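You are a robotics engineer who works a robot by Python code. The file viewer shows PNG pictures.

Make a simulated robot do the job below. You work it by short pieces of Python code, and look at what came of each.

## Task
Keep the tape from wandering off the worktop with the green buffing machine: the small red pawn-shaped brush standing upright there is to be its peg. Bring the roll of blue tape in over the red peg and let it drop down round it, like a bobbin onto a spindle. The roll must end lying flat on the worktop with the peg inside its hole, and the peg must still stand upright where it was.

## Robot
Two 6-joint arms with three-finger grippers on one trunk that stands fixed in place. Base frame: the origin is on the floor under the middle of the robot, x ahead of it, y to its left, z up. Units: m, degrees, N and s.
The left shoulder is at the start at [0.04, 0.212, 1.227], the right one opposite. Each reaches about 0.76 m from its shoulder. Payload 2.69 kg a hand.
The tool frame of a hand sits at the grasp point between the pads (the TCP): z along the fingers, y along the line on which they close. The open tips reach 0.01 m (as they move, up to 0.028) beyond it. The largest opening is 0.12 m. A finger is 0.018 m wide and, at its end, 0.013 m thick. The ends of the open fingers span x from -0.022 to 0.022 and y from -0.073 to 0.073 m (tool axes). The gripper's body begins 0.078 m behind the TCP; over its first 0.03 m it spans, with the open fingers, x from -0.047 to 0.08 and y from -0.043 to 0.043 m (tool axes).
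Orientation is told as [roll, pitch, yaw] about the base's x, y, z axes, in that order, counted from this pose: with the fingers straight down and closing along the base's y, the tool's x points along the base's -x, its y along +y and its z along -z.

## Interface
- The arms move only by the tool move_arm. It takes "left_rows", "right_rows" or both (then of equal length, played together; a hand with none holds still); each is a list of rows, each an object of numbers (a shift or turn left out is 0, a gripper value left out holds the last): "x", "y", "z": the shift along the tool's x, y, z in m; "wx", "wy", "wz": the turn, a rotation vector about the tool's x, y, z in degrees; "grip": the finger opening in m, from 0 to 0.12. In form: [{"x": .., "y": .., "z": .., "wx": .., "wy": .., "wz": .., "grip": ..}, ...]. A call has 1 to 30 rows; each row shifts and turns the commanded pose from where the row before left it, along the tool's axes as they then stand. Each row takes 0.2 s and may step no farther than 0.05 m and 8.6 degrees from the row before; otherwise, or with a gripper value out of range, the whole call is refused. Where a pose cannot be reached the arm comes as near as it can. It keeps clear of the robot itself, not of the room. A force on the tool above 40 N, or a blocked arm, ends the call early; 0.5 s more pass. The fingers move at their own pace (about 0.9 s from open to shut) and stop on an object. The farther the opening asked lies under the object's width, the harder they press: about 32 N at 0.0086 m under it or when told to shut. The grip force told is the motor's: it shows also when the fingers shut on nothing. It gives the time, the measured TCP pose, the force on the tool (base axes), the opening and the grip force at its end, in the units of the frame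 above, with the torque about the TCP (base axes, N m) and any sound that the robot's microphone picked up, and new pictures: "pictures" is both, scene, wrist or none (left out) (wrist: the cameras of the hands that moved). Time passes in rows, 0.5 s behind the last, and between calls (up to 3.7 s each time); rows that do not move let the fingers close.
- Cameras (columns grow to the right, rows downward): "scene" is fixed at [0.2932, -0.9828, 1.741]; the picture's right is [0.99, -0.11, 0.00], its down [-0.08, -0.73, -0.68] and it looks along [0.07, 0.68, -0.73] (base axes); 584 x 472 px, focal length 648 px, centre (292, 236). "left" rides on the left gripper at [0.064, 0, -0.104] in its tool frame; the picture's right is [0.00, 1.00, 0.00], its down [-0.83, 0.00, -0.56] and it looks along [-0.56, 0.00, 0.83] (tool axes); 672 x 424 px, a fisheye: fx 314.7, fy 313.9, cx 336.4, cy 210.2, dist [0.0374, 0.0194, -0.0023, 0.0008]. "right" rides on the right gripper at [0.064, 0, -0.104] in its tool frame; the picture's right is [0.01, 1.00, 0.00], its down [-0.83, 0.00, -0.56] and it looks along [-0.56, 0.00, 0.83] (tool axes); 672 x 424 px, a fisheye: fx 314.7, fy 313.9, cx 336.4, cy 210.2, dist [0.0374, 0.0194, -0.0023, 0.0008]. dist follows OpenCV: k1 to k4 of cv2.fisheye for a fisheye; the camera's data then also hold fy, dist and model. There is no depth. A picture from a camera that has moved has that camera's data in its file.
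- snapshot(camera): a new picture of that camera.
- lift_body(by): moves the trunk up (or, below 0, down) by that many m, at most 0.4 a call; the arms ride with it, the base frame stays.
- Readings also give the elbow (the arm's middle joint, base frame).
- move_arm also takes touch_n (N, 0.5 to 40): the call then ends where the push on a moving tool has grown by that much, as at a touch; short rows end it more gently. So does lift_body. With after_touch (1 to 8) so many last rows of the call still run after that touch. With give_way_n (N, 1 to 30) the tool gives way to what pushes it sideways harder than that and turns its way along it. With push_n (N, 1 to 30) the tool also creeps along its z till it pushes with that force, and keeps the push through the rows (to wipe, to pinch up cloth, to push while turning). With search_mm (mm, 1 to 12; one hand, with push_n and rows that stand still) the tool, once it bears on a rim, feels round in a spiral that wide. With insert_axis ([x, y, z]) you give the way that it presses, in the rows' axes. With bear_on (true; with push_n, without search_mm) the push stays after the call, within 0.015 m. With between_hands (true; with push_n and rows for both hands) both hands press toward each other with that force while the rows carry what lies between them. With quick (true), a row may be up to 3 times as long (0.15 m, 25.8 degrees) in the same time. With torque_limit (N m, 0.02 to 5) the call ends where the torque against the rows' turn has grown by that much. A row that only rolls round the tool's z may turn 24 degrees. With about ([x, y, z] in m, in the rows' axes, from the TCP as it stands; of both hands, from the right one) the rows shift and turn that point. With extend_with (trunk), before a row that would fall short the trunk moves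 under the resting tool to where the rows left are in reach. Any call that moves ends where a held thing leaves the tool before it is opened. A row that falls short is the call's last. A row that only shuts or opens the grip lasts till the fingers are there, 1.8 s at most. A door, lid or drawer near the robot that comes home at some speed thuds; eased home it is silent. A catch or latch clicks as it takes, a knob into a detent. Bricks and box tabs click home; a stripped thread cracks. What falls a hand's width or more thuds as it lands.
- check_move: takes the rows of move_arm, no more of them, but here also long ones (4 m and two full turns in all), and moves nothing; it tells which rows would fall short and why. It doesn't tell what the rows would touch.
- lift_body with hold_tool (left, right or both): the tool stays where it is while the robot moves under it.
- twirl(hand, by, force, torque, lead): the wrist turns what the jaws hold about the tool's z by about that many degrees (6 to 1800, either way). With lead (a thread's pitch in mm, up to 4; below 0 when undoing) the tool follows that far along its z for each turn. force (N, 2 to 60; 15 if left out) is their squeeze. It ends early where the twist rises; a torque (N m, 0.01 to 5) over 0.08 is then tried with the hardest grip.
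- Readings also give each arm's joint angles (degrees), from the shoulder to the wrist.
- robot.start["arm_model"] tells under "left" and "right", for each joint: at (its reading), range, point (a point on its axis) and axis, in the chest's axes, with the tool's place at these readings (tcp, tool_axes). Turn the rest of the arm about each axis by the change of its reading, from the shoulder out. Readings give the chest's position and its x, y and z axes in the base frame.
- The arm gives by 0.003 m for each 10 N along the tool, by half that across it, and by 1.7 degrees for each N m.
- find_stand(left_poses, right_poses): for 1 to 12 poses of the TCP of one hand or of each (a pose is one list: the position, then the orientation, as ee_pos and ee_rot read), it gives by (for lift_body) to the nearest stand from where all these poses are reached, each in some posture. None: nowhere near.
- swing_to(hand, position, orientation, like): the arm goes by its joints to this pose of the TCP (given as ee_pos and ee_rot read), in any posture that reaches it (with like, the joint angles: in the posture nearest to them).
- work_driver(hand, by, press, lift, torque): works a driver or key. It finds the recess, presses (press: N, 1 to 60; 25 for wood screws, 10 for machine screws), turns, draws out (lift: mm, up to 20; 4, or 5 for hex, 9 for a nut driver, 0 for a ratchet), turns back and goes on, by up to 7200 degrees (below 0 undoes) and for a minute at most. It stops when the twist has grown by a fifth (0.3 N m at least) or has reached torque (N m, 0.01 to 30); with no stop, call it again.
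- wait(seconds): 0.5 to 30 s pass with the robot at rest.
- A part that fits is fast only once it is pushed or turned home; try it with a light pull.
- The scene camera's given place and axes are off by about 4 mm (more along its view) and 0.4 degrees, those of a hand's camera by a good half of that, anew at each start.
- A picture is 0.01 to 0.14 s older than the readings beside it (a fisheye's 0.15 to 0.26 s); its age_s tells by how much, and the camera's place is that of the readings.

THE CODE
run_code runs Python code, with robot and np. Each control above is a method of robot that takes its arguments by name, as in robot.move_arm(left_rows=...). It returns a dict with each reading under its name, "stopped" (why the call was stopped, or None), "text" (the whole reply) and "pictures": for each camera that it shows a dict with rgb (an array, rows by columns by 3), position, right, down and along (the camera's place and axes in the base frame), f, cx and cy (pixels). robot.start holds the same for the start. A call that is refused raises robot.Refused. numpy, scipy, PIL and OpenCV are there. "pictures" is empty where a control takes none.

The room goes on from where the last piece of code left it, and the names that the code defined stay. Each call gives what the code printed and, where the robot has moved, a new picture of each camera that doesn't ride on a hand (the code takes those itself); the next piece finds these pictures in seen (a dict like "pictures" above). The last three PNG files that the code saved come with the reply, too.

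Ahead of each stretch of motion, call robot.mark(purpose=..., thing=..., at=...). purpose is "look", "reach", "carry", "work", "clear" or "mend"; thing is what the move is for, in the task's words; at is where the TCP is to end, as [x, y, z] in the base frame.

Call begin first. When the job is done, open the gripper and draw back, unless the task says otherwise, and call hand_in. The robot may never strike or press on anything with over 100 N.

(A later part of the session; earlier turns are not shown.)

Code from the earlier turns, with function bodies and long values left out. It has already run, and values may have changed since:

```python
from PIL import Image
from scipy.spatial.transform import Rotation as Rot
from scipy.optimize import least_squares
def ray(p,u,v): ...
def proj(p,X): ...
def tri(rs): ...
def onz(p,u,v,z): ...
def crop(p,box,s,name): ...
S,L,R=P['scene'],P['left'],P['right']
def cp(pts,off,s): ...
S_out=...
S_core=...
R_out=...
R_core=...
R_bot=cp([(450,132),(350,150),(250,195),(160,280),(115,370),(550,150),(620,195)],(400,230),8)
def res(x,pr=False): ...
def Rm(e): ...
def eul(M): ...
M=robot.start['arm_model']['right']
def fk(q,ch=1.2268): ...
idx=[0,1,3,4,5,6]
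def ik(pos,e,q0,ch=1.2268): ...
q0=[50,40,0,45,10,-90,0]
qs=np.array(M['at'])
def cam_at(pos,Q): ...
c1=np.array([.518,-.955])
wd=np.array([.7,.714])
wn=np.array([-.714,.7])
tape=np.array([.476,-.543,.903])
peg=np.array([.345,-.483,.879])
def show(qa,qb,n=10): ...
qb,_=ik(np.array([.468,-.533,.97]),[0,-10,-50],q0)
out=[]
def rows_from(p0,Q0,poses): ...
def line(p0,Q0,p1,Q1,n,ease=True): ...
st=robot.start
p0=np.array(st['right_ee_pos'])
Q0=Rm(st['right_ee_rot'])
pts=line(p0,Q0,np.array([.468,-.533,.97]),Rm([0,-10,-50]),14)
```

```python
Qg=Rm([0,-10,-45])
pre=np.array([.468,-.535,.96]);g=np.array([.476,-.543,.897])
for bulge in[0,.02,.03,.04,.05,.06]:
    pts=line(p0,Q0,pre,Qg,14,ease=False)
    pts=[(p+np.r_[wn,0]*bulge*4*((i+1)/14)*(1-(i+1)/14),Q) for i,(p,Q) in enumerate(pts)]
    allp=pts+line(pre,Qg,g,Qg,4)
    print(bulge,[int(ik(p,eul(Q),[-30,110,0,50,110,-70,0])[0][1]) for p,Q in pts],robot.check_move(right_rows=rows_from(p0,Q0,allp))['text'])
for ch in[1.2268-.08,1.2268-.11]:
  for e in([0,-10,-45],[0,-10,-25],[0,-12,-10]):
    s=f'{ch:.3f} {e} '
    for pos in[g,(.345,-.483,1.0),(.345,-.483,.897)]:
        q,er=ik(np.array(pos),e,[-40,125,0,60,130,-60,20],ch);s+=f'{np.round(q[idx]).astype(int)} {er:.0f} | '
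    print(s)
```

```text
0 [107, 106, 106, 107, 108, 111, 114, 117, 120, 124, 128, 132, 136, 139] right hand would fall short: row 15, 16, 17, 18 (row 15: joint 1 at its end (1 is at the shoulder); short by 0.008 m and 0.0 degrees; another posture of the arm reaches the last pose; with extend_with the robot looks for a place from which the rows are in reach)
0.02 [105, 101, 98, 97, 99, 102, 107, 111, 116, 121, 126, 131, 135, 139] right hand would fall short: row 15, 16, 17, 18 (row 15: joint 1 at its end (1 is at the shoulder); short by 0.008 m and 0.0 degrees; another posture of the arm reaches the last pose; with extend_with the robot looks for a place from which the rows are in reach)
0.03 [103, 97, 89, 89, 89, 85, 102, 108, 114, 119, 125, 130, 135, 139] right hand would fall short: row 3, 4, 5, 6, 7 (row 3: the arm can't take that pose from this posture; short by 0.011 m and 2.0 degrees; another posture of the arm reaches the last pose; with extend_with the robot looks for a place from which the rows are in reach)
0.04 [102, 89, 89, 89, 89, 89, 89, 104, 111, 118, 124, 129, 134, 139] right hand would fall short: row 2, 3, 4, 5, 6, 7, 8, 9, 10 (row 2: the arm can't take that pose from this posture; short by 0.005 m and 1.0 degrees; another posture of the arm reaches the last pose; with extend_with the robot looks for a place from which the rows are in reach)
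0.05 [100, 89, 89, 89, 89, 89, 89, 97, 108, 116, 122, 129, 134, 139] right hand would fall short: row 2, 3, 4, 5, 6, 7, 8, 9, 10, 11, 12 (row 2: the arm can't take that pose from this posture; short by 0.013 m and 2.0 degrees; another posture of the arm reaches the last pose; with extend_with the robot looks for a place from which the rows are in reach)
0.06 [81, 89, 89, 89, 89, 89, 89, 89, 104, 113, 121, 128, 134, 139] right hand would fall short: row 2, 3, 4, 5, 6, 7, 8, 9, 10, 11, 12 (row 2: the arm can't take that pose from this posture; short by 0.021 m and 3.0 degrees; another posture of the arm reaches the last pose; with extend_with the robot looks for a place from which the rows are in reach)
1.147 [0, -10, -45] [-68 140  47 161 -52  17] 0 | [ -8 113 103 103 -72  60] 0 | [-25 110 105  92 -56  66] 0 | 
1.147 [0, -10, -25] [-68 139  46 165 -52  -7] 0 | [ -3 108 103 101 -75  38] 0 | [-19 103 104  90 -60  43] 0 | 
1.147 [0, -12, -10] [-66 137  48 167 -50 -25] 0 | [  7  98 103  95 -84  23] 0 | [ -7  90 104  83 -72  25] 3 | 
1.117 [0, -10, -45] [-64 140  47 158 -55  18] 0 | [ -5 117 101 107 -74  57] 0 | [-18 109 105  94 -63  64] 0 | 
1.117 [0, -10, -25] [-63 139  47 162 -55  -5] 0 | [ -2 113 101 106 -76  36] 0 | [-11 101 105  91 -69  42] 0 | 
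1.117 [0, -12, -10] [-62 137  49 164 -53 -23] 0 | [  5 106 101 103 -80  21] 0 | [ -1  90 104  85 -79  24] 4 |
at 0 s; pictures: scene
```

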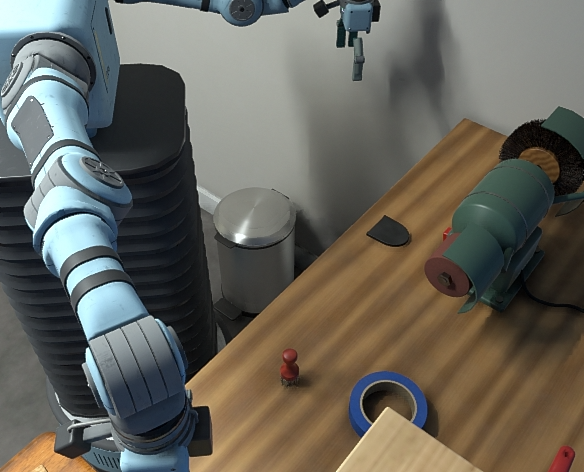

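```python
out=[]
for x in[.28,.29,.30,.31,.32,.33]:
  for y in[-.64,-.62,-.60,-.58]:
    for z in[1.02,1.04,1.06]:
      for e in([0,-5,-20],[0,-5,-30],[0,-2,-20]):
        pos=np.array([x,y,z]);qa,er=ik(pos,e,[20,70,0,60,70,-100,0])
        if er>.5 or qa[1]>82 or qa[5]<-110: continue
        ps=np.array([fk(qs+(qa-qs)*s)[0] for s in np.linspace(0,1,11)])
        d=(ps[-1]-ps[0]);d/=np.linalg.norm(d);dev=np.linalg.norm(np.cross(ps-ps[0],d),axis=1).max()
        Ln=np.linalg.norm(np.diff(ps,axis=0),axis=1).sum()+np.linalg.norm(pre-pos)
        c=cam_at(pos,Rm(e))
        out.append((Ln,pos,e,np.round(qa),ps[:,2].min(),np.round(proj(c,np.array([tape,peg,peg+[0,0,.078]]))).astype(int).tolist(),dev))
out.sort(key=lambda a:a[0])
print(np.linalg.norm(pre-p0))
for o in out[:25]:print('%.3f'%o[0],*o[1:4],'%.3f'%o[4],o[5],'%.3f'%o[6])
```

```text
0.3456772193824754
0.425 [ 0.32 -0.58  1.02] [0, -5, -20] [ 15.  82.   0.  79.  78. -98.   9.] 1.001 [[427, 237], [462, 84], [506, 123]] 0.075
0.428 [ 0.29 -0.62  1.04] [0, -2, -20] [  22.   82.    0.   68.   74. -105.   -3.] 1.020 [[463, 243], [498, 106], [544, 141]] 0.072
0.428 [ 0.32 -0.58  1.02] [0, -5, -30] [ 15.  81.   0.  80.  77. -99.  19.] 0.999 [[452, 224], [462, 63], [508, 95]] 0.077
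0.429 [ 0.28 -0.64  1.02] [0, -2, -20] [  18.   82.    0.   62.   75. -100.   -8.] 1.010 [[487, 257], [529, 119], [582, 159]] 0.069
0.430 [ 0.3  -0.6   1.04] [0, -2, -20] [  22.   81.    0.   73.   75. -106.    2.] 1.017 [[445, 242], [477, 102], [519, 135]] 0.075
0.433 [ 0.31 -0.58  1.02] [0, -2, -20] [  17.   80.    0.   78.   76. -103.    7.] 1.001 [[429, 254], [463, 104], [506, 142]] 0.078
0.433 [ 0.3  -0.62  1.06] [0, -5, -20] [  27.   81.    0.   68.   72. -107.   -3.] 1.029 [[457, 215], [490, 81], [532, 112]] 0.074
0.434 [ 0.32 -0.58  1.04] [0, -5, -20] [  21.   80.    0.   79.   75. -104.    8.] 1.011 [[423, 224], [454, 77], [492, 110]] 0.079
0.434 [ 0.3  -0.62  1.06] [0, -5, -30] [  27.   81.    0.   69.   71. -107.    8.] 1.029 [[481, 197], [492, 55], [537, 79]] 0.074
0.437 [ 0.32 -0.58  1.04] [0, -5, -30] [  21.   80.    0.   79.   74. -104.   18.] 1.010 [[447, 211], [454, 57], [494, 84]] 0.081
0.437 [ 0.28 -0.64  1.04] [0, -2, -20] [  26.   80.    0.   61.   70. -106.  -10.] 1.021 [[481, 245], [518, 111], [566, 147]] 0.074
0.438 [ 0.31 -0.6   1.06] [0, -5, -20] [  27.   80.    0.   74.   72. -108.    2.] 1.025 [[438, 213], [469, 76], [507, 106]] 0.078
0.440 [ 0.31 -0.62  1.02] [0, -5, -20] [  23.   78.    0.   67.   70. -101.   -3.] 1.000 [[467, 234], [508, 84], [562, 122]] 0.082
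0.440 [ 0.31 -0.6   1.06] [0, -5, -30] [  27.   80.    0.   74.   72. -108.   13.] 1.024 [[462, 198], [470, 54], [510, 77]] 0.079
0.440 [ 0.29 -0.64  1.06] [0, -5, -30] [  30.   81.    0.   64.   68. -107.    2.] 1.030 [[499, 196], [513, 57], [562, 82]] 0.074
0.440 [ 0.29 -0.64  1.06] [0, -5, -20] [  30.   80.    0.   63.   68. -108.   -9.] 1.031 [[474, 217], [509, 86], [554, 118]] 0.074
0.441 [ 0.31 -0.62  1.02] [0, -5, -30] [  22.   78.    0.   68.   70. -102.    8.] 0.999 [[493, 214], [509, 55], [568, 85]] 0.083
0.442 [ 0.31 -0.58  1.04] [0, -2, -20] [  24.   78.    0.   77.   73. -108.    7.] 1.011 [[425, 241], [455, 97], [492, 130]] 0.082
0.442 [ 0.32 -0.6   1.02] [0, -5, -20] [  23.   77.    0.   72.   70. -103.    2.] 0.996 [[447, 232], [485, 78], [535, 115]] 0.087
0.444 [ 0.32 -0.6   1.02] [0, -5, -30] [  23.   77.    0.   73.   69. -103.   12.] 0.995 [[472, 216], [484, 53], [538, 82]] 0.088
0.446 [ 0.3  -0.64  1.02] [0, -5, -20] [  25.   78.    0.   61.   68. -102.   -9.] 1.002 [[486, 235], [530, 90], [586, 129]] 0.082
0.447 [ 0.3  -0.64  1.02] [0, -5, -30] [  25.   78.    0.   62.   68. -101.    2.] 1.002 [[513, 213], [533, 57], [595, 88]] 0.082
0.447 [ 0.31 -0.62  1.04] [0, -5, -20] [  29.   77.    0.   67.   67. -107.   -4.] 1.010 [[461, 220], [498, 77], [546, 110]] 0.085
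0.449 [ 0.31 -0.62  1.04] [0, -5, -30] [  29.   77.    0.   68.   66. -107.    6.] 1.010 [[486, 202], [498, 50], [550, 75]] 0.086
0.449 [ 0.3  -0.62  1.02] [0, -2, -20] [  26.   76.    0.   66.   67. -106.   -5.] 1.000 [[468, 250], [507, 103], [560, 140]] 0.086
at 0 s; pictures: none, as the robot has not moved
```

```python
A=np.array([.32,-.58,1.04]);eA=[0,-5,-22]
qa,er=ik(A,eA,[20,70,0,60,70,-100,0]);print(qa)
robot.mark(purpose='reach',thing='roll of blue tape',at=[.476,-.543,.897])
r=robot.swing_to(hand='right',position=A.tolist(),orientation=eA,like=qa.tolist());print(r['text'])
R1=robot.snapshot(camera='right')['pictures']['right'];print({k:v for k,v in R1.items() if k!='rgb'})
crop(R1,(0,0,672,424),2,'a.png')
```

```text
[  21.0336   79.9663    0.       78.8274   75.0892 -103.8024   10.1163]
clock: 2.1
left_ee_pos: [0.5516, 0.2114, 1.0008]
left_ee_rot: [0.1, 0.0, 0.0]
left_force: [-0.7, 0.2, 0.3]
left_ft_torque: [-0.04, 0.0, -0.01]
left_width: 0.1198
left_finger_force: 0.0
left_joint angles: [68.7, 0.0, 0.0, 46.0, 0.0, -114.7, 0.0]
left_elbow: [0.324, 0.2157, 1.1474]
right_ee_pos: [0.3207, -0.5799, 1.0386]
right_ee_rot: [0.2, -5.1, -22.0]
right_force: [-0.3, 0.4, -0.9]
right_ft_torque: [-0.02, 0.01, 0.02]
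right_width: 0.1203
right_finger_force: 0.2
right_joint angles: [20.7, 80.2, 0.0, 79.0, 75.4, -103.4, 10.3]
right_elbow: [0.083, -0.5009, 1.1911]
trunk travel left (down, up): [-0.354, 0.143]
chest position: [0.0001, -0.0001, 1.2273]
chest axes: [[1.0, 0.0001, 0.0001], [-0.0001, 1.0, 0.0003], [-0.0001, -0.0003, 1.0]]
{'position': array([ 0.2545, -0.5523,  1.1373]), 'right': array([0.3703, 0.9289, 0.0011]), 'down': array([ 0.7234, -0.2892,  0.6269]), 'along': array([ 0.5827, -0.2313, -0.7791]), 'f': 314.7, 'cx': 336.4, 'cy': 210.2, 'fy': 313.9, 'dist': array([ 0.0374,  0.0194, -0.0023,  0.0008]), 'model': 'fisheye', 'age_s': 0.171}
at 2 s; pictures: scene, a.png
```

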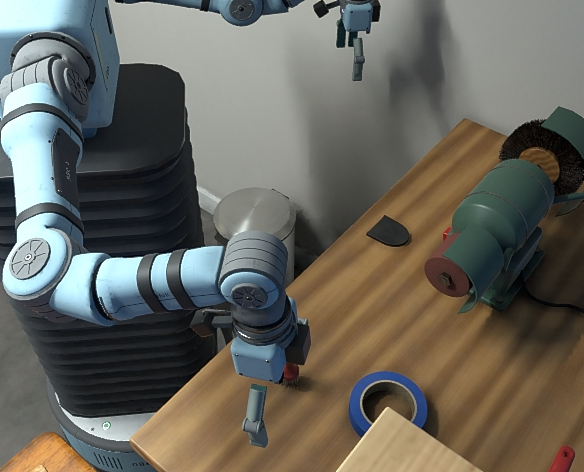

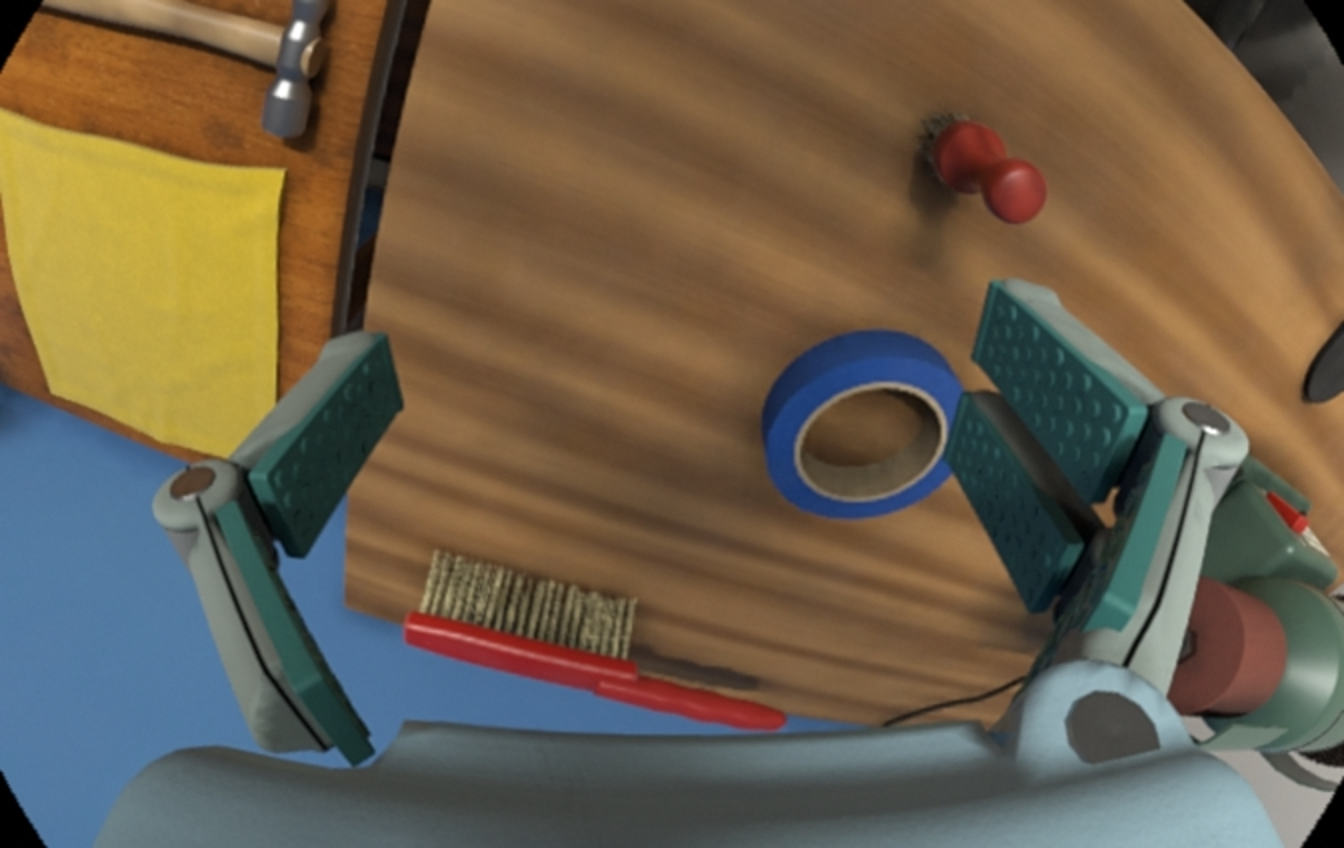

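```python
crop(R1,(370,155,495,270),8,'a.png');crop(R1,(450,45,540,125),10,'b.png')
```

```text
at 2 s; pictures: a.png, b.png
```

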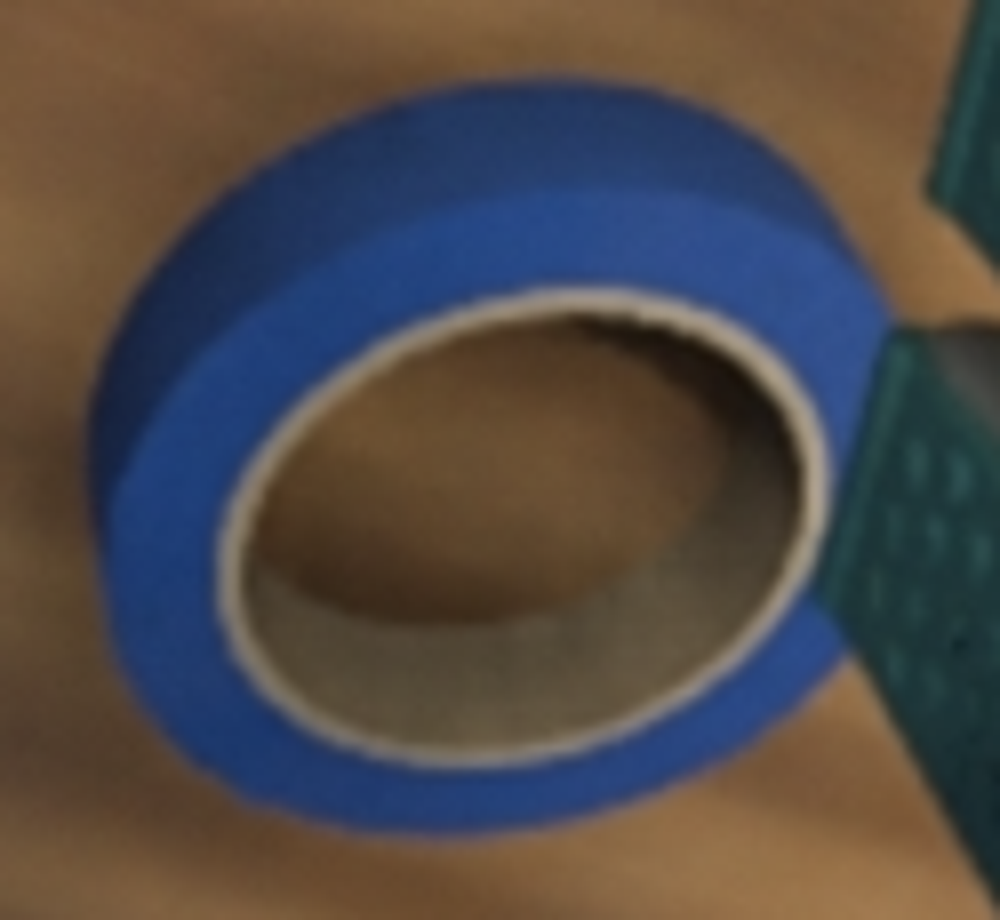

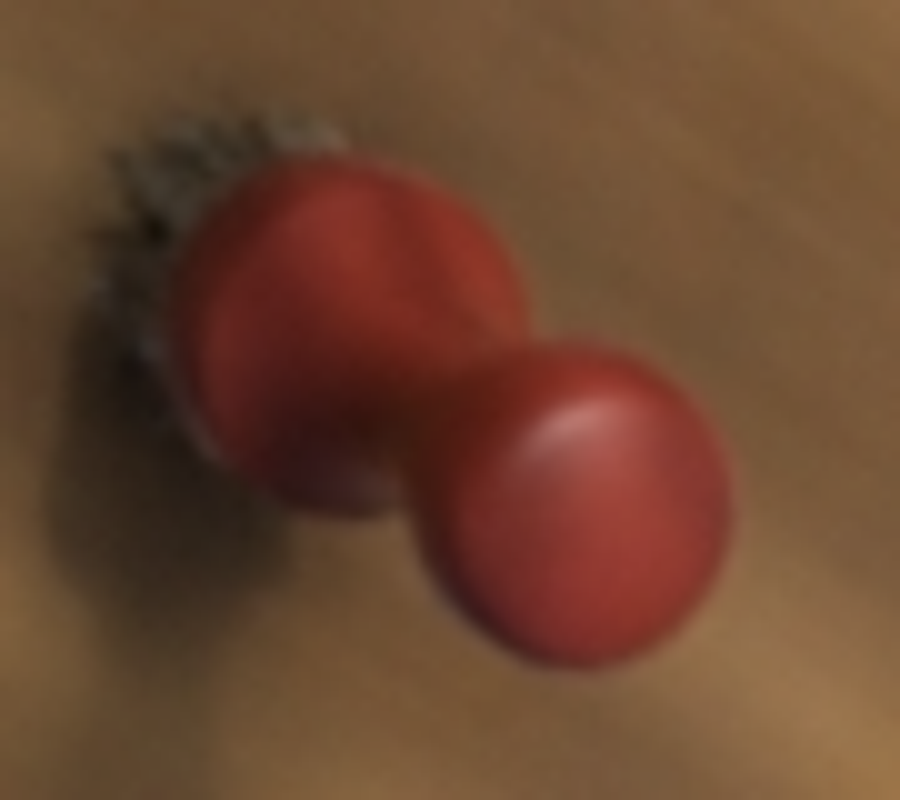

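```python
o=(370,155)
R1_out=cp([(620,190),(480,204),(350,248),(220,345),(130,465),(103,560),(125,685),(220,786),(340,830),(450,838),(600,816),(730,760),(830,680),(870,285),(770,215)],o,8)
R1_core=cp([(590,297),(470,314),(360,368),(270,460),(231,570),(260,675),(350,742),(470,760),(600,733),(720,665),(800,565),(817,480),(780,380),(690,315)],o,8)
R1_bot=cp([(540,76),(400,100),(270,165),(160,275),(95,400),(680,97),(780,165)],o,8)
views=[(R,R_out,R_core,R_bot),(R1,R1_out,R1_core,R1_bot)]
def fit(views,useS=True):
    def res(x):
        c=x[:2];z=x[2];ro,rc,h=x[3:6];d=x[6:8];o=[]
        for p,a,b,cc in views:
            for pts,zz,r in[(a,z,ro),(b,z,rc),(cc,z-h,ro)]:
                o+=[np.linalg.norm(onz(p,u,v,zz)[:2]-c)-r for u,v in pts]
        for pts,r in[(S_out,ro),(S_core,rc)]:
            o+=[(np.linalg.norm(onz(S,u,v,z)[:2]-c-d)-r)*(1 if useS else 1e-3) for u,v in pts]
        return np.r_[o,d*.1]
    f=least_squares(res,[.48,-.54,.9,.055,.04,.03,0,0]);print(f.x,np.std(f.fun));return f.x
fit(views);fit(views,False)
hd=tri([ray(S,260+179/6,330+158/6),ray(R1,450+57.5,45+50.5)]);print('head',hd)
print('body',tri([ray(S,260+178/6,330+245/6),ray(R1,450+35,45+33.5)]))
print('head dia',np.linalg.norm(hd[0]-R1['position'])*32/315)
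for z in[.87,.875,.88,.885]:print(z,onz(R1,450+25,45+26.5,z))
```

```text
[ 0.4938 -0.5328  0.8912  0.0572  0.0404  0.0261 -0.0128 -0.0124] 0.0013730680671215263
[ 0.4953 -0.5323  0.8898  0.0579  0.0411  0.0256 -0.     -0.    ] 0.0011385535413707434
head (array([ 0.3482, -0.4698,  0.9382]), [0.006815351506584984, 0.006815351506585073])
body (array([ 0.3492, -0.467 ,  0.8928]), [0.006779497337560435, 0.006779497337560572])
head dia 0.023871201631929705
0.87 [ 0.3539 -0.4605  0.87  ]
0.875 [ 0.3521 -0.4622  0.875 ]
0.88 [ 0.3502 -0.4639  0.88  ]
0.885 [ 0.3484 -0.4656  0.885 ]
at 2 s; pictures: none, as the robot has not moved
```

```python
R1b=robot.snapshot(camera='right')['pictures']['right'];print({k:v for k,v in R1b.items() if k!='rgb'})
crop(R1b,(370,155,495,270),8,'a.png')
S1=robot.snapshot(camera='scene')['pictures']['scene']
p1=np.array(r['right_ee_pos']);Q1=Rm(r['right_ee_rot'])
from PIL import ImageDraw
def overlay(p,box,s,Xs,name):
    im=Image.fromarray(p['rgb']).crop(box); im=im.resize((im.width*s,im.height*s),Image.BICUBIC);d=ImageDraw.Draw(im)
    for u,v in (proj(p,np.array(Xs))-box[:2])*s: d.ellipse([u-2,v-2,u+2,v+2],fill=(255,255,0))
    im.save(name)
tips=np.array([[x,y,.01] for x,y in[(-.009,-.06),(.009,-.06),(-.009,-.073),(.009,-.073),(-.022,.06),(-.004,.06),(.004,.06),(.022,.06)]])
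overlay(R1b,(0,0,672,424),2,p1+tips@Q1.T,'b.png')
overlay(S1,(200,320,340,460),6,p1+tips@Q1.T,'c.png')
```

```text
{'position': array([ 0.2545, -0.5523,  1.1373]), 'right': array([0.3703, 0.9289, 0.0011]), 'down': array([ 0.7234, -0.2892,  0.6269]), 'along': array([ 0.5827, -0.2313, -0.7791]), 'f': 314.7, 'cx': 336.4, 'cy': 210.2, 'fy': 313.9, 'dist': array([ 0.0374,  0.0194, -0.0023,  0.0008]), 'model': 'fisheye', 'age_s': 0.171}
at 2 s; pictures: a.png, b.png, c.png
```

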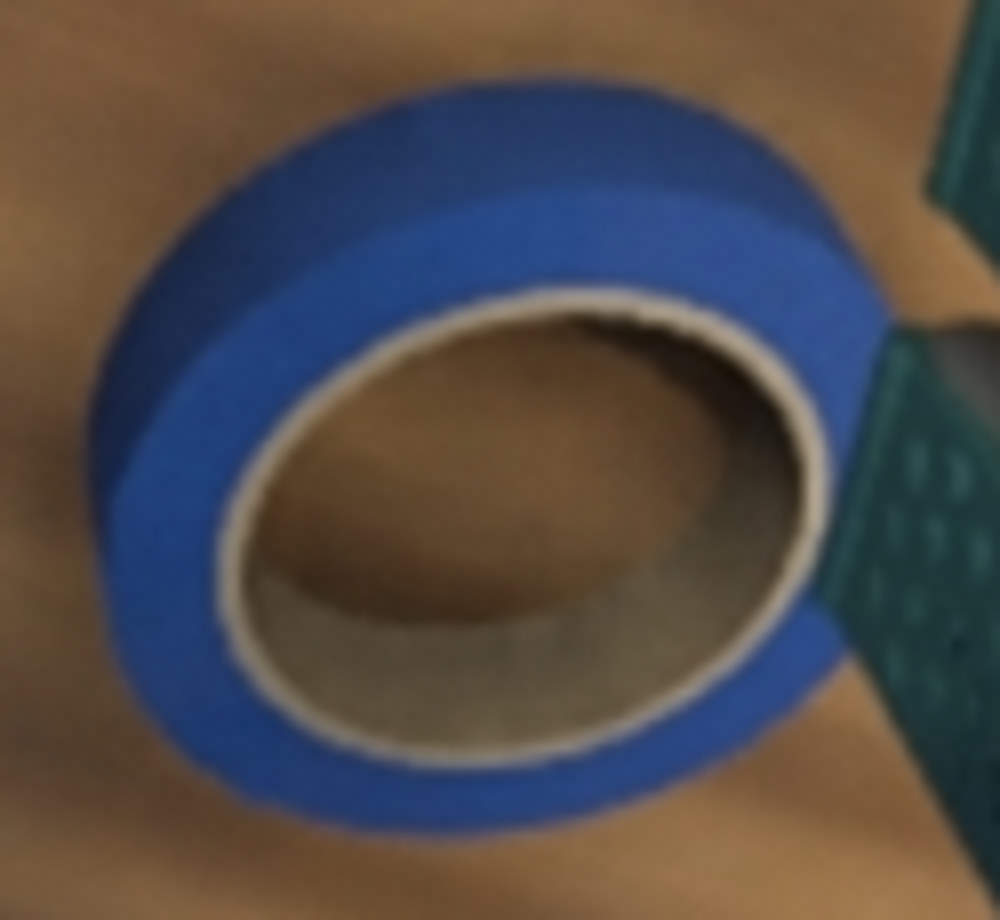

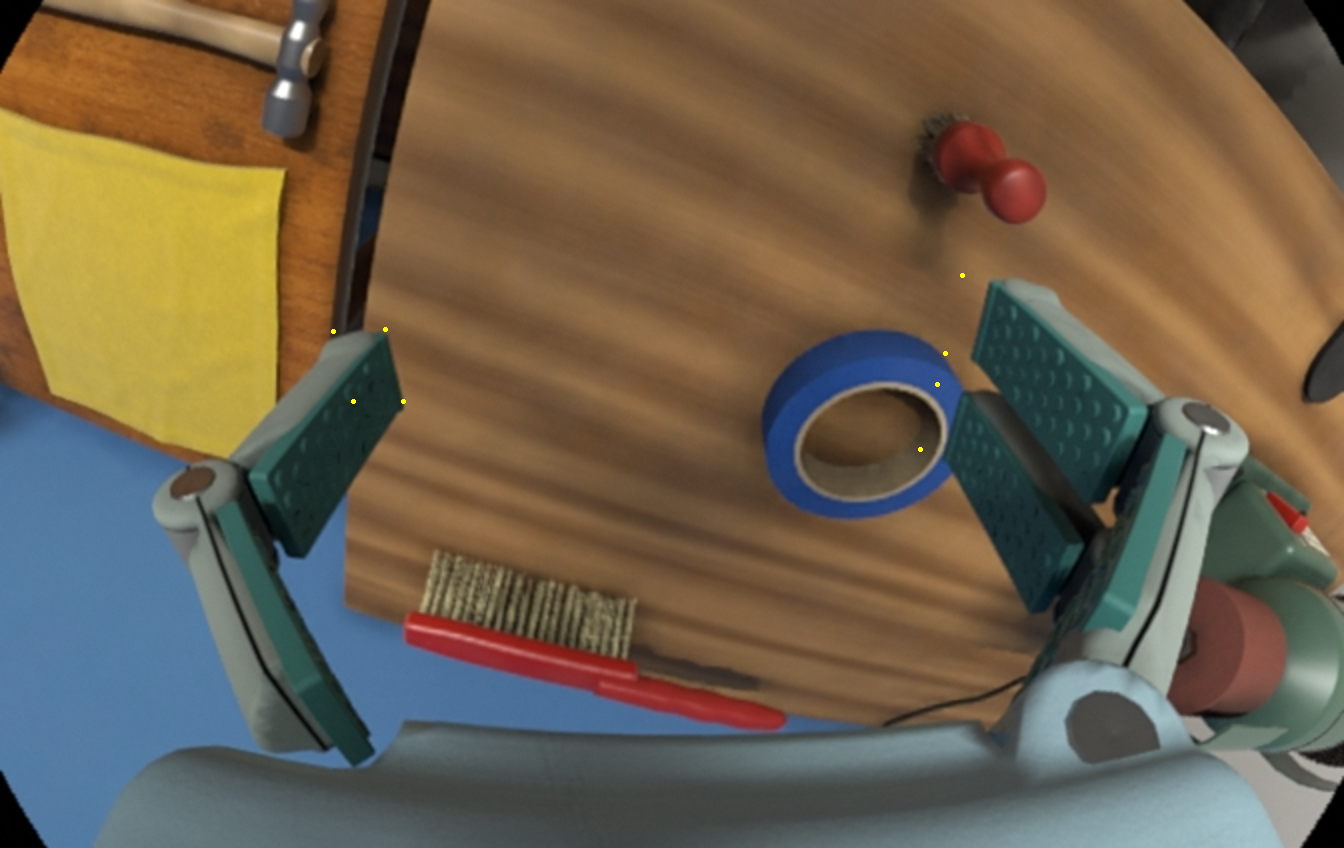

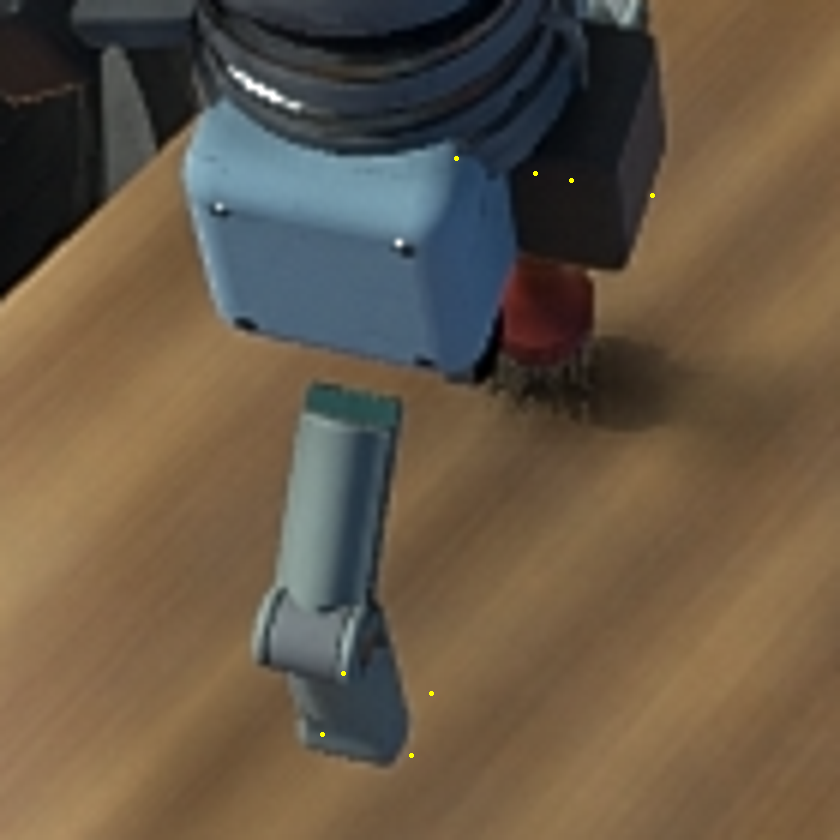

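```python
toolpose={id(R):(p0,Q0),id(R1):(p1,Q1)}
def corr(p,x):
    q=dict(p);C=np.array([p['right'],p['down'],p['along']]).T
    q['position']=np.array(p['position'])+C@x[:3];C2=C@Rot.from_rotvec(x[3:6]).as_matrix()
    q['right'],q['down'],q['along']=C2.T;return q
tipxy=np.array([(.009,-.06),(-.009,-.06),(.022,.06),(.004,.06),(-.004,.06),(-.022,.06)])
tippx=np.array([(387,334),(403,406),(991,282),(972,358),(962,393),(944,458)])/2
free={'cloth1':[(R,(543/2,202/2)),(R1,(286/2,170/2))],
      'head':[(S,(260+179/6,330+158/6)),(R1,(507.5,95.5))],
      'body':[(S,(260+178/6,330+245/6)),(R1,(485,78.5))],
      'c1':[(R,(378/2,578/2)),(R1,(345/2,605/2))],
      'c2':[(R,(1008/2,12/2)),(S,(130,441))],
      'c3':[(R,(631.7,337)),(S,(465.5,118))],
      'ham':[(R,(672/2,78/2))]}
del free['ham']
names=list(free);X0=np.array([tri([ray(p,*uv) for p,uv in free[n]])[0] for n in names]);print(dict(zip(names,X0)))
def bundle(views):
    def res(x):
        hc,sc=x[:6],x[6:12];c=x[12:14];z,ro,rc,h,tz=x[14:19];X=x[19:].reshape(-1,3)
        o=[hc[:3]/.0025,hc[3:]/np.radians(.25),sc[:3]/np.array([.004,.004,.008]),sc[3:]/np.radians(.4),[(tz-.009)/.0015]]
        cc=lambda p:corr(p,sc if p is S else hc)
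        o.append((proj(cc(R1),p1+np.c_[tipxy,np.full(6,tz)]@Q1.T)-tippx).ravel()/1.5)
        o.append((proj(cc(S),p1+Q1@np.array([0,-.0715,.009]))[0]-[200+345/6,320+757/6])/1.5)
        for p,a,b,bt in views+[(S,S_out,S_core,[])]:
            q=cc(p);sg=np.linalg.norm(q['position']-np.r_[c,z])/q['f']*1.0
            for pts,zz,r in[(a,z,ro),(b,z,rc),(bt,z-h,ro)]:
                o.append([(np.linalg.norm(onz(q,u,v,zz)[:2]-c)-r)/sg for u,v in pts])
        for n,Xn in zip(names,X):
            for p,uv in free[n]:o.append((proj(cc(p),Xn)[0]-uv)/1.0)
            if n in('c1','c2','c3'):o.append([(Xn[2]-(z-h))/.002])
        o.append((X[names.index('head'),:2]-X[names.index('body'),:2])/.001)
        return np.concatenate(o)
    f=least_squares(res,np.r_[np.zeros(12),.49,-.535,.895,.056,.04,.025,.009,X0.ravel()],x_scale=.001)
    sd=np.sqrt(np.diag(np.linalg.inv(f.jac.T@f.jac)));x=f.x
    print('hand',x[:3],np.degrees(x[3:6]),'scene',x[6:9],np.degrees(x[9:12]));print('tape',x[12:19],'sd',sd[12:19],'rms',np.std(f.fun))
    for n,Xn in zip(names,x[19:].reshape(-1,3)):print(n,Xn)
    return x
xb=bundle(views)
```

```text
{'cloth1': array([ 0.2448, -0.7995,  0.7921]), 'head': array([ 0.3482, -0.4698,  0.9382]), 'body': array([ 0.3492, -0.467 ,  0.8928]), 'c1': array([ 0.5484, -0.9742,  0.8573]), 'c2': array([ 0.1123, -0.5514,  0.8854]), 'c3': array([0.7911, 0.1247, 0.8819])}
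hand [-0.0027 -0.0014  0.0037] [-0.4665 -0.2395  0.0252] scene [ 0.0003 -0.0037 -0.0185] [ 0.4129  0.4225 -0.4127]
tape [ 0.4945 -0.5382  0.8914  0.0574  0.0406  0.025   0.0074] sd [0.0012 0.0006 0.002  0.0003 0.0003 0.0007 0.0012] rms 0.5667788841400665
cloth1 [ 0.2471 -0.8026  0.793 ]
head [ 0.3554 -0.4658  0.9314]
body [ 0.3554 -0.4658  0.8903]
c1 [ 0.5424 -0.9719  0.8651]
c2 [ 0.1143 -0.5428  0.8663]
c3 [0.8281 0.1689 0.8664]
at 2 s; pictures: none, as the robot has not moved
```

```python
Rc=corr(R1,xb[:6])
def toolpt(p,pos,Q,u,v,x):
    o,d=ray(p,u,v);o=Q.T@(o-pos);d=Q.T@d;return o+d*(x-o[0])/d[0]
for n,(u,v,x) in dict(kn=(192,483,.009),kn_out=(153,500,.009),pad_top=(247,470,.009),kn2=(1205,417,.022),base=(1113,730,.027),tip=(387,334,.009),tip2=(991,282,.022)).items():print(n,toolpt(Rc,p1,Q1,u/2,v/2,x))
tc=np.array([.4945,-.5382]);pg=np.array([.3554,-.4658]);zt=.8664
for yaw in[30,15,0,-10,-20,-30,-45]:
    for t in[0,8,12,15]:
        e=[0,-t,yaw];Q=Rm(e);s=f'yaw {yaw} tilt {t}: ';yy=Q[:,1];zz=Q[:,2]
        for pos in[np.r_[tc,zt+.015]+.048*yy-.02*zz,np.r_[pg,zt+.11]+.057*yy-.02*zz,np.r_[pg,zt+.015]+.057*yy-.02*zz]:
            q,er=ik(np.array(pos),e,q0);s+=f'{np.round(q[idx]).astype(int)} {er:.0f} | '
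        print(s)
```

```text
kn [ 0.009  -0.0754 -0.0408]
kn_out [ 0.009  -0.0805 -0.0453]
pad_top [ 0.009  -0.0665 -0.0371]
kn2 [ 0.022   0.0749 -0.0408]
base [ 0.027   0.0271 -0.0854]
tip [ 0.009  -0.0603  0.0078]
tip2 [0.022  0.0592 0.0057]
yaw 30 tilt 0: [ 59  34  32  17 -95 -58] 0 | [  22   60  110   69 -121  -10] 0 | [  10   53  106   57 -109  -17] 0 | 
yaw 30 tilt 8: [ 50  39  44  31 -96 -56] 0 | [  2  84 114  87 -86  -6] 0 | [ -2  66 109  69 -87 -12] 0 | 
yaw 30 tilt 12: [ 46  41  49  38 -94 -55] 0 | [ -3  90 113  91 -77  -7] 10 | [-37 104 110  90 -39  -6] 0 | 
yaw 30 tilt 15: [ 43  43  51  43 -93 -54] 0 | [ -4  90 112  91 -76  -8] 18 | [-26  90 111  83 -51  -9] 1 | 
yaw 15 tilt 0: [ 67  32  19  12 -89 -45] 0 | [  27   54  108   63 -126    3] 0 | [  14   49  103   52 -113   -4] 0 | 
yaw 15 tilt 8: [ 51  37  45  28 -95 -40] 0 | [  14   69  114   76 -103    9] 0 | [  3  60 109  62 -95   2] 0 | 
yaw 15 tilt 12: [ 45  39  52  35 -93 -38] 0 | [ -3  90 116  86 -75  12] 1 | [ -4  67 112  66 -83   5] 0 | 
yaw 15 tilt 15: [ 42  41  56  39 -92 -36] 0 | [ -4  90 117  85 -74  12] 9 | [-39 107 113  79 -34  21] 0 | 
yaw 0 tilt 0: [ 71  31  12  10 -84 -30] 6 | [  31   49  104   57 -129   14] 0 | [  18   45  100   48 -115    8] 0 | 
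yaw 0 tilt 8: [ 53  35  42  24 -93 -25] 0 | [  21   60  113   67 -113   21] 0 | [   8   53  108   55 -101   15] 0 | 
yaw 0 tilt 12: [ 47  37  52  30 -92 -22] 0 | [  14   68  116   71 -101   25] 0 | [  3  58 111  57 -92  18] 0 | 
yaw 0 tilt 15: [ 42  39  57  34 -91 -20] 0 | [  6  77 119  75 -88  28] 0 | [ -2  62 114  58 -85  21] 0 | 
yaw -10 tilt 0: [ 71  31  12  10 -83 -20] 11 | [  33   47  102   54 -131   21] 0 | [  20   43   97   45 -116   15] 0 | 
yaw -10 tilt 8: [ 56  33  38  20 -91 -16] 0 | [  25   55  111   61 -118   29] 0 | [  12   49  106   50 -105   22] 0 | 
yaw -10 tilt 12: [ 48  35  50  26 -91 -12] 0 | [  19   61  115   64 -110   32] 0 | [  7  53 110  51 -98  26] 0 | 
yaw -10 tilt 15: [ 44  37  56  29 -90 -10] 0 | [  14   66  118   66 -102   35] 0 | [  3  56 113  52 -92  28] 0 | 
yaw -20 tilt 0: [ 71  30  12  10 -82 -10] 16 | [  35   45   99   50 -131   28] 0 | [  23   41   94   43 -116   23] 0 | 
yaw -20 tilt 8: [ 60  32  32  17 -87  -7] 0 | [  28   51  109   55 -122   35] 0 | [  15   46  104   46 -107   30] 0 | 
yaw -20 tilt 12: [ 51  33  46  21 -89  -3] 0 | [  24   55  113   57 -116   39] 0 | [  11   49  108   46 -102   33] 0 | 
yaw -20 tilt 15: [ 46  35  53  24 -89   0] 0 | [  20   58  117   58 -111   41] 0 | [  7  51 111  46 -98  35] 0 | 
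yaw -30 tilt 0: [ 71  30  12   9 -81   0] 22 | [  37   43   96   47 -131   35] 0 | [  25   40   91   41 -116   31] 0 | 
yaw -30 tilt 8: [ 68  30  16  11 -79   1] 0 | [  31   48  106   50 -125   41] 0 | [  18   43  101   41 -109   37] 0 | 
yaw -30 tilt 12: [ 55  32  40  17 -87   6] 0 | [  27   50  111   51 -121   44] 0 | [  14   45  106   41 -106   39] 0 | 
yaw -30 tilt 15: [ 50  33  49  19 -88   9] 0 | [  24   52  114   51 -118   46] 0 | [  11   46  109   40 -103   41] 0 | 
yaw -45 tilt 0: [ 71  30  12   9 -79  15] 30 | [  40   42   91   43 -130   46] 0 | [  28   39   86   38 -115   42] 0 | 
yaw -45 tilt 8: [ 70  30  12   7 -75  16] 9 | [  34   44  101   42 -127   50] 0 | [  22   40   96   36 -111   47] 0 | 
yaw -45 tilt 12: [ 65  29  22   8 -79  18] 0 | [  32   45  106   41 -125   52] 0 | [  19   41  101   34 -110   49] 0 | 
yaw -45 tilt 15: [ 56  30  37  11 -83  22] 0 | [  30   45  109   40 -124   53] 0 | [  17   41  104   31 -108   50] 0 |
at 2 s; pictures: none, as the robot has not moved
```

```python
Qg=Rm([0,-12,-5]);yy=Qg[:,1];zz=Qg[:,2]
g=np.r_[tc,zt+.017]+.048*yy-.02*zz;pre=g-.055*zz;print(g,pre)
pts=[(p,Q,.05) for p,Q in line(p1,Q1,pre,Qg,8)]
rows=rows_from(p1,Q1,pts)
t=robot.check_move(right_rows=rows_from(p1,Q1,pts+line(pre,Qg,g,Qg,3)))['text'];print(t)
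if t.startswith('every'):
    robot.mark(purpose='reach',thing='roll of blue tape',at=g.tolist())
    r=robot.move_arm(right_rows=rows);print(r['text'])
    R2=robot.snapshot(camera='right')['pictures']['right'];crop(R2,(0,0,672,424),2,'a.png')
```

```text
[ 0.4945 -0.49    0.903 ] [ 0.4831 -0.489   0.9568]
every row is in reach
clock: 4.2
left_ee_pos: [0.552, 0.2116, 1.0004]
left_ee_rot: [0.1, 0.0, 0.0]
left_force: [-0.5, 0.4, -0.2]
left_ft_torque: [-0.01, -0.01, 0.01]
left_width: 0.1198
left_finger_force: 0.0
left_joint angles: [68.7, 0.0, 0.0, 46.0, -0.1, -114.7, 0.0]
left_elbow: [0.3223, 0.2137, 1.1473]
right_ee_pos: [0.4823, -0.4897, 0.9563]
right_ee_rot: [-0.2, -11.7, -4.9]
right_force: [0.4, -0.3, 0.2]
right_ft_torque: [-0.02, -0.02, 0.0]
right_width: 0.0497
right_finger_force: 0.1
right_joint angles: [47.9, 39.5, 0.0, 62.2, 30.6, -103.0, -13.2]
right_elbow: [0.2282, -0.3961, 1.0987]
right joints allow a turn about the tool's z of: [180.0, -160.0]
trunk travel left (down, up): [-0.354, 0.143]
chest position: [0.0007, 0.0002, 1.2273]
chest axes: [[1.0, 0.0, -0.0004], [0.0, 1.0, 0.0], [0.0004, 0.0, 1.0]]
at 4 s; pictures: scene, a.png
```

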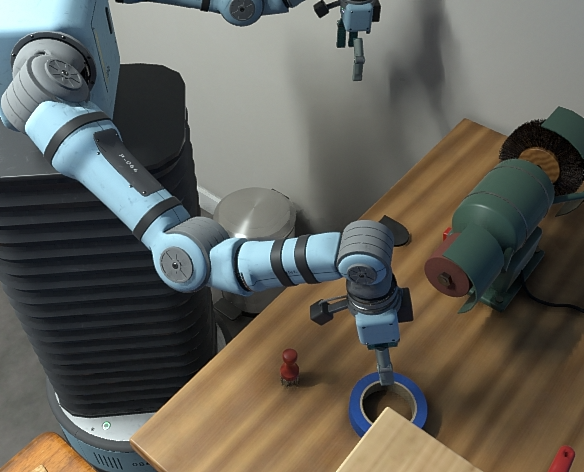

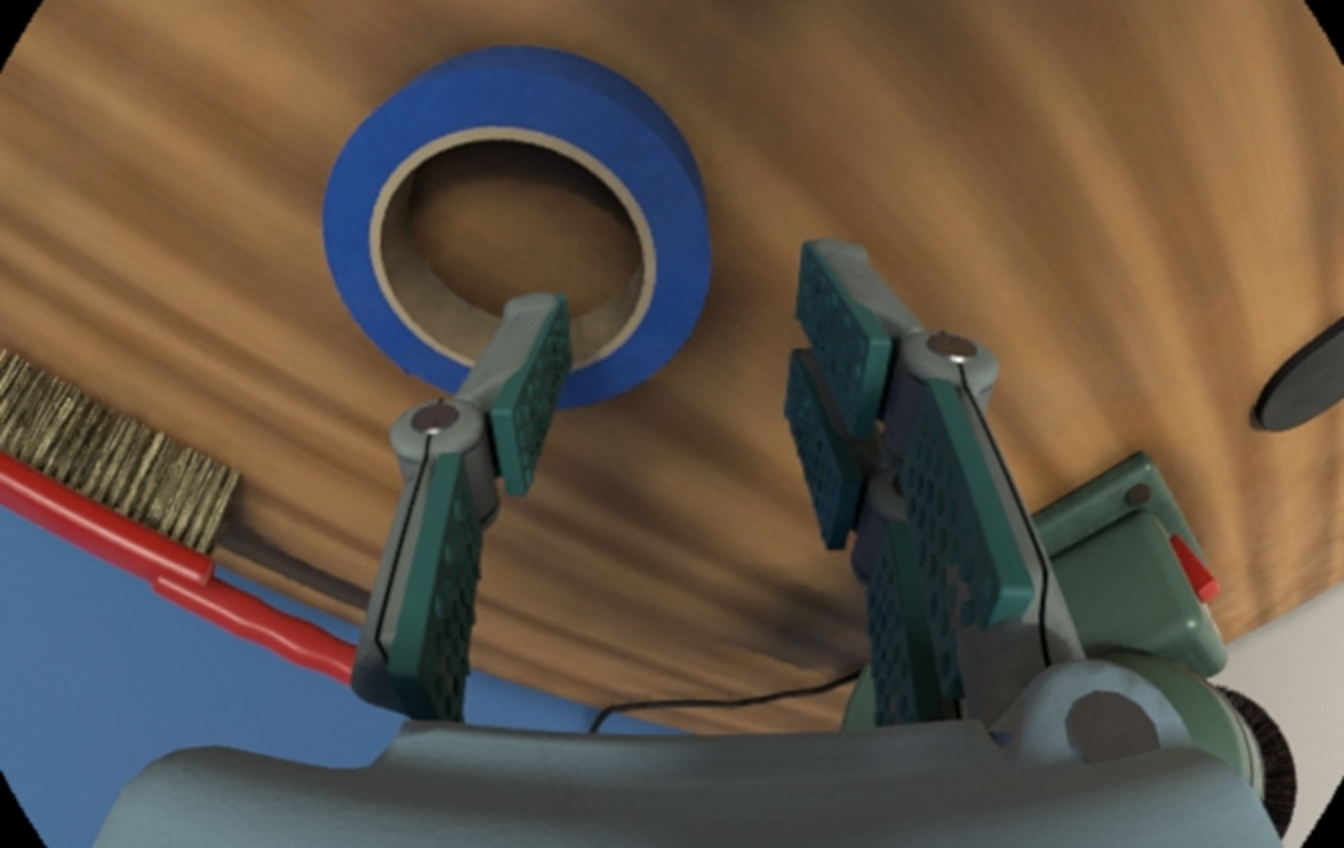

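```python
p2=np.array(r['right_ee_pos']);Q2=Rm(r['right_ee_rot'])
def circ(c,z,r,n=48):a=np.linspace(0,2*np.pi,n,endpoint=False);return np.c_[c[0]+r*np.cos(a),c[1]+r*np.sin(a),np.full(n,z)]
R2_out=np.array([(323,225),(335,165),(372,113),(335,285),(375,345),(430,385),(590,405),(660,371),(700,315),(711,255)])/2
R2_core=np.array([(495,133),(425,152),(385,197),(376,245),(395,300),(445,349),(600,355),(640,310),(650,255),(622,193),(565,148)])/2
R2_bot=np.array([(520,45),(590,60),(650,98),(465,53)])/2
views.append((R2,R2_out,R2_core,R2_bot));xb=bundle(views)
c=xb[12:14];z,ro,rc,h=xb[14:18]
overlay(corr(R2,xb[:6]),(140,10,420,220),4,np.r_[circ(c,z,ro),circ(c,z,rc),circ(c,z-h,ro),circ(c,z-h,rc-.0015)],'a.png')
for n,(u,v,x) in dict(tip=(567,297,.009),tipb=(572,365,-.009),tip2=(804,243,.022),kn=(435,417,.009),kno=(391,433,.009)).items():print(n,toolpt(corr(R2,xb[:6]),p2,Q2,u/2,v/2,x))
```

```text
hand [-0.0025 -0.002   0.0053] [-0.6022 -0.3493 -0.3779] scene [ 0.0013 -0.0032 -0.0091] [ 0.2332  0.2019 -0.5838]
tape [ 0.4904 -0.5396  0.8937  0.0564  0.0398  0.0246  0.0086] sd [0.0006 0.0004 0.0014 0.0002 0.0002 0.0006 0.0012] rms 0.7327908722495458
cloth1 [ 0.2486 -0.8038  0.7941]
head [ 0.353  -0.4691  0.9344]
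body [ 0.353  -0.4691  0.8939]
c1 [ 0.543  -0.9701  0.8676]
c2 [ 0.1152 -0.5468  0.8689]
c3 [0.8147 0.1565 0.8686]
tip [ 0.009  -0.0254  0.0238]
tipb [-0.009  -0.026   0.0261]
tip2 [0.022  0.0237 0.0228]
kn [ 0.009  -0.0393 -0.0222]
kno [ 0.009  -0.0451 -0.0266]
at 4 s; pictures: a.png
```

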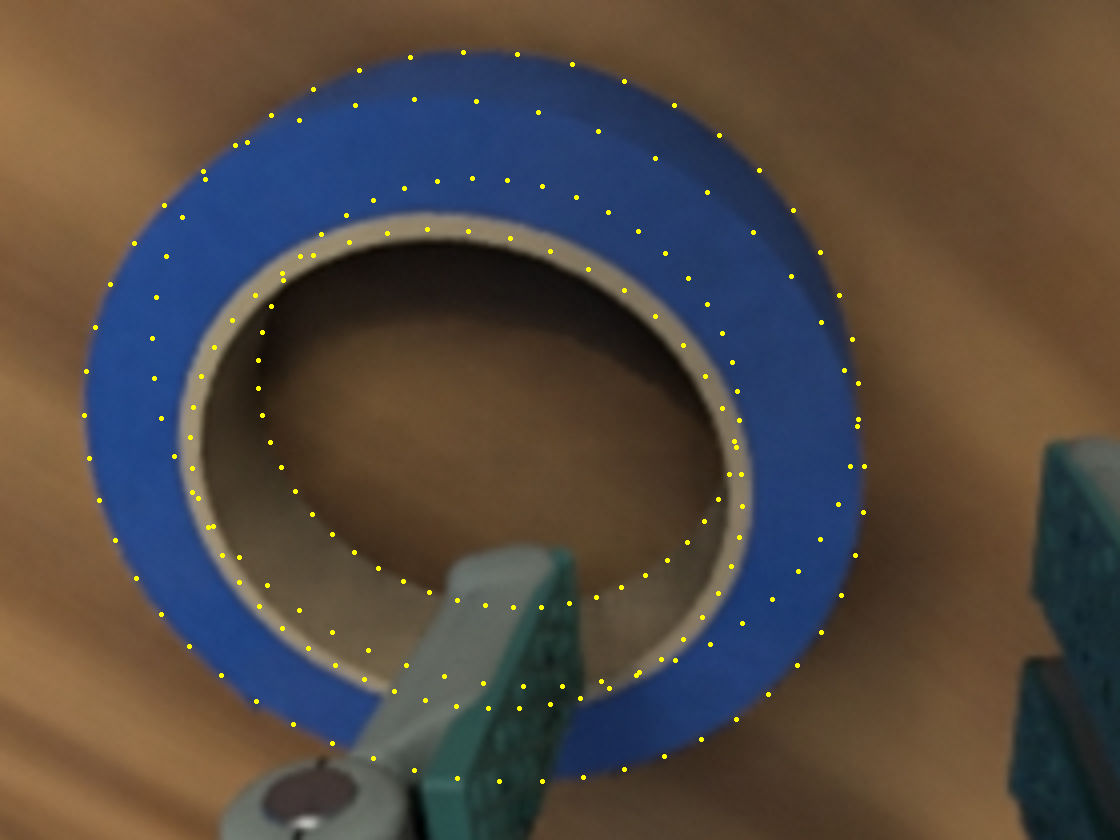

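```python
tc=xb[12:14].copy();zt=xb[14]-xb[17];pg=np.array([.353,-.4691])
g=np.r_[tc,zt+.016]+.0468*yy-.02*zz;print(g)
robot.mark(purpose='reach',thing='roll of blue tape',at=g.tolist())
rows=rows_from(p2,Q2,line(p2,Q2,g,Qg,5))+[{'grip':0.006}]
r=robot.move_arm(right_rows=rows);print(r['stopped'],r['text'])
R3=robot.snapshot(camera='right')['pictures']['right']
p3=np.array(r['right_ee_pos']);Q3=Rm(r['right_ee_rot'])
overlay(corr(R3,xb[:6]),(0,0,672,424),2,np.r_[circ(c,z,ro),circ(c,z,rc),circ(c,z-h,ro)],'a.png')
```

```text
[ 0.4903 -0.4926  0.9046]
None clock: 6.2
left_ee_pos: [0.552, 0.2114, 1.0006]
left_ee_rot: [0.1, 0.0, 0.0]
left_force: [0.7, 0.4, -0.5]
left_ft_torque: [0.01, 0.04, 0.0]
left_width: 0.1198
left_finger_force: 0.2
left_joint angles: [68.7, 0.0, 0.0, 46.0, 0.0, -114.7, 0.0]
left_elbow: [0.326, 0.2118, 1.1472]
right_ee_pos: [0.4901, -0.4934, 0.905]
right_ee_rot: [0.0, -12.1, -4.9]
right_force: [-0.2, -0.4, 1.2]
right_ft_torque: [-0.02, 0.05, 0.01]
right_width: 0.0168
right_finger_force: 31.8
right_joint angles: [46.4, 37.1, 0.0, 53.2, 28.9, -92.9, -16.5]
right_elbow: [0.2261, -0.3888, 1.085]
right joints allow a turn about the tool's z of: [180.0, -150.0]
trunk travel left (down, up): [-0.354, 0.143]
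chest position: [0.0007, -0.0001, 1.2273]
chest axes: [[1.0, 0.0, -0.0004], [0.0, 1.0, 0.0003], [0.0004, -0.0003, 1.0]]
at 6 s; pictures: scene, a.png
```

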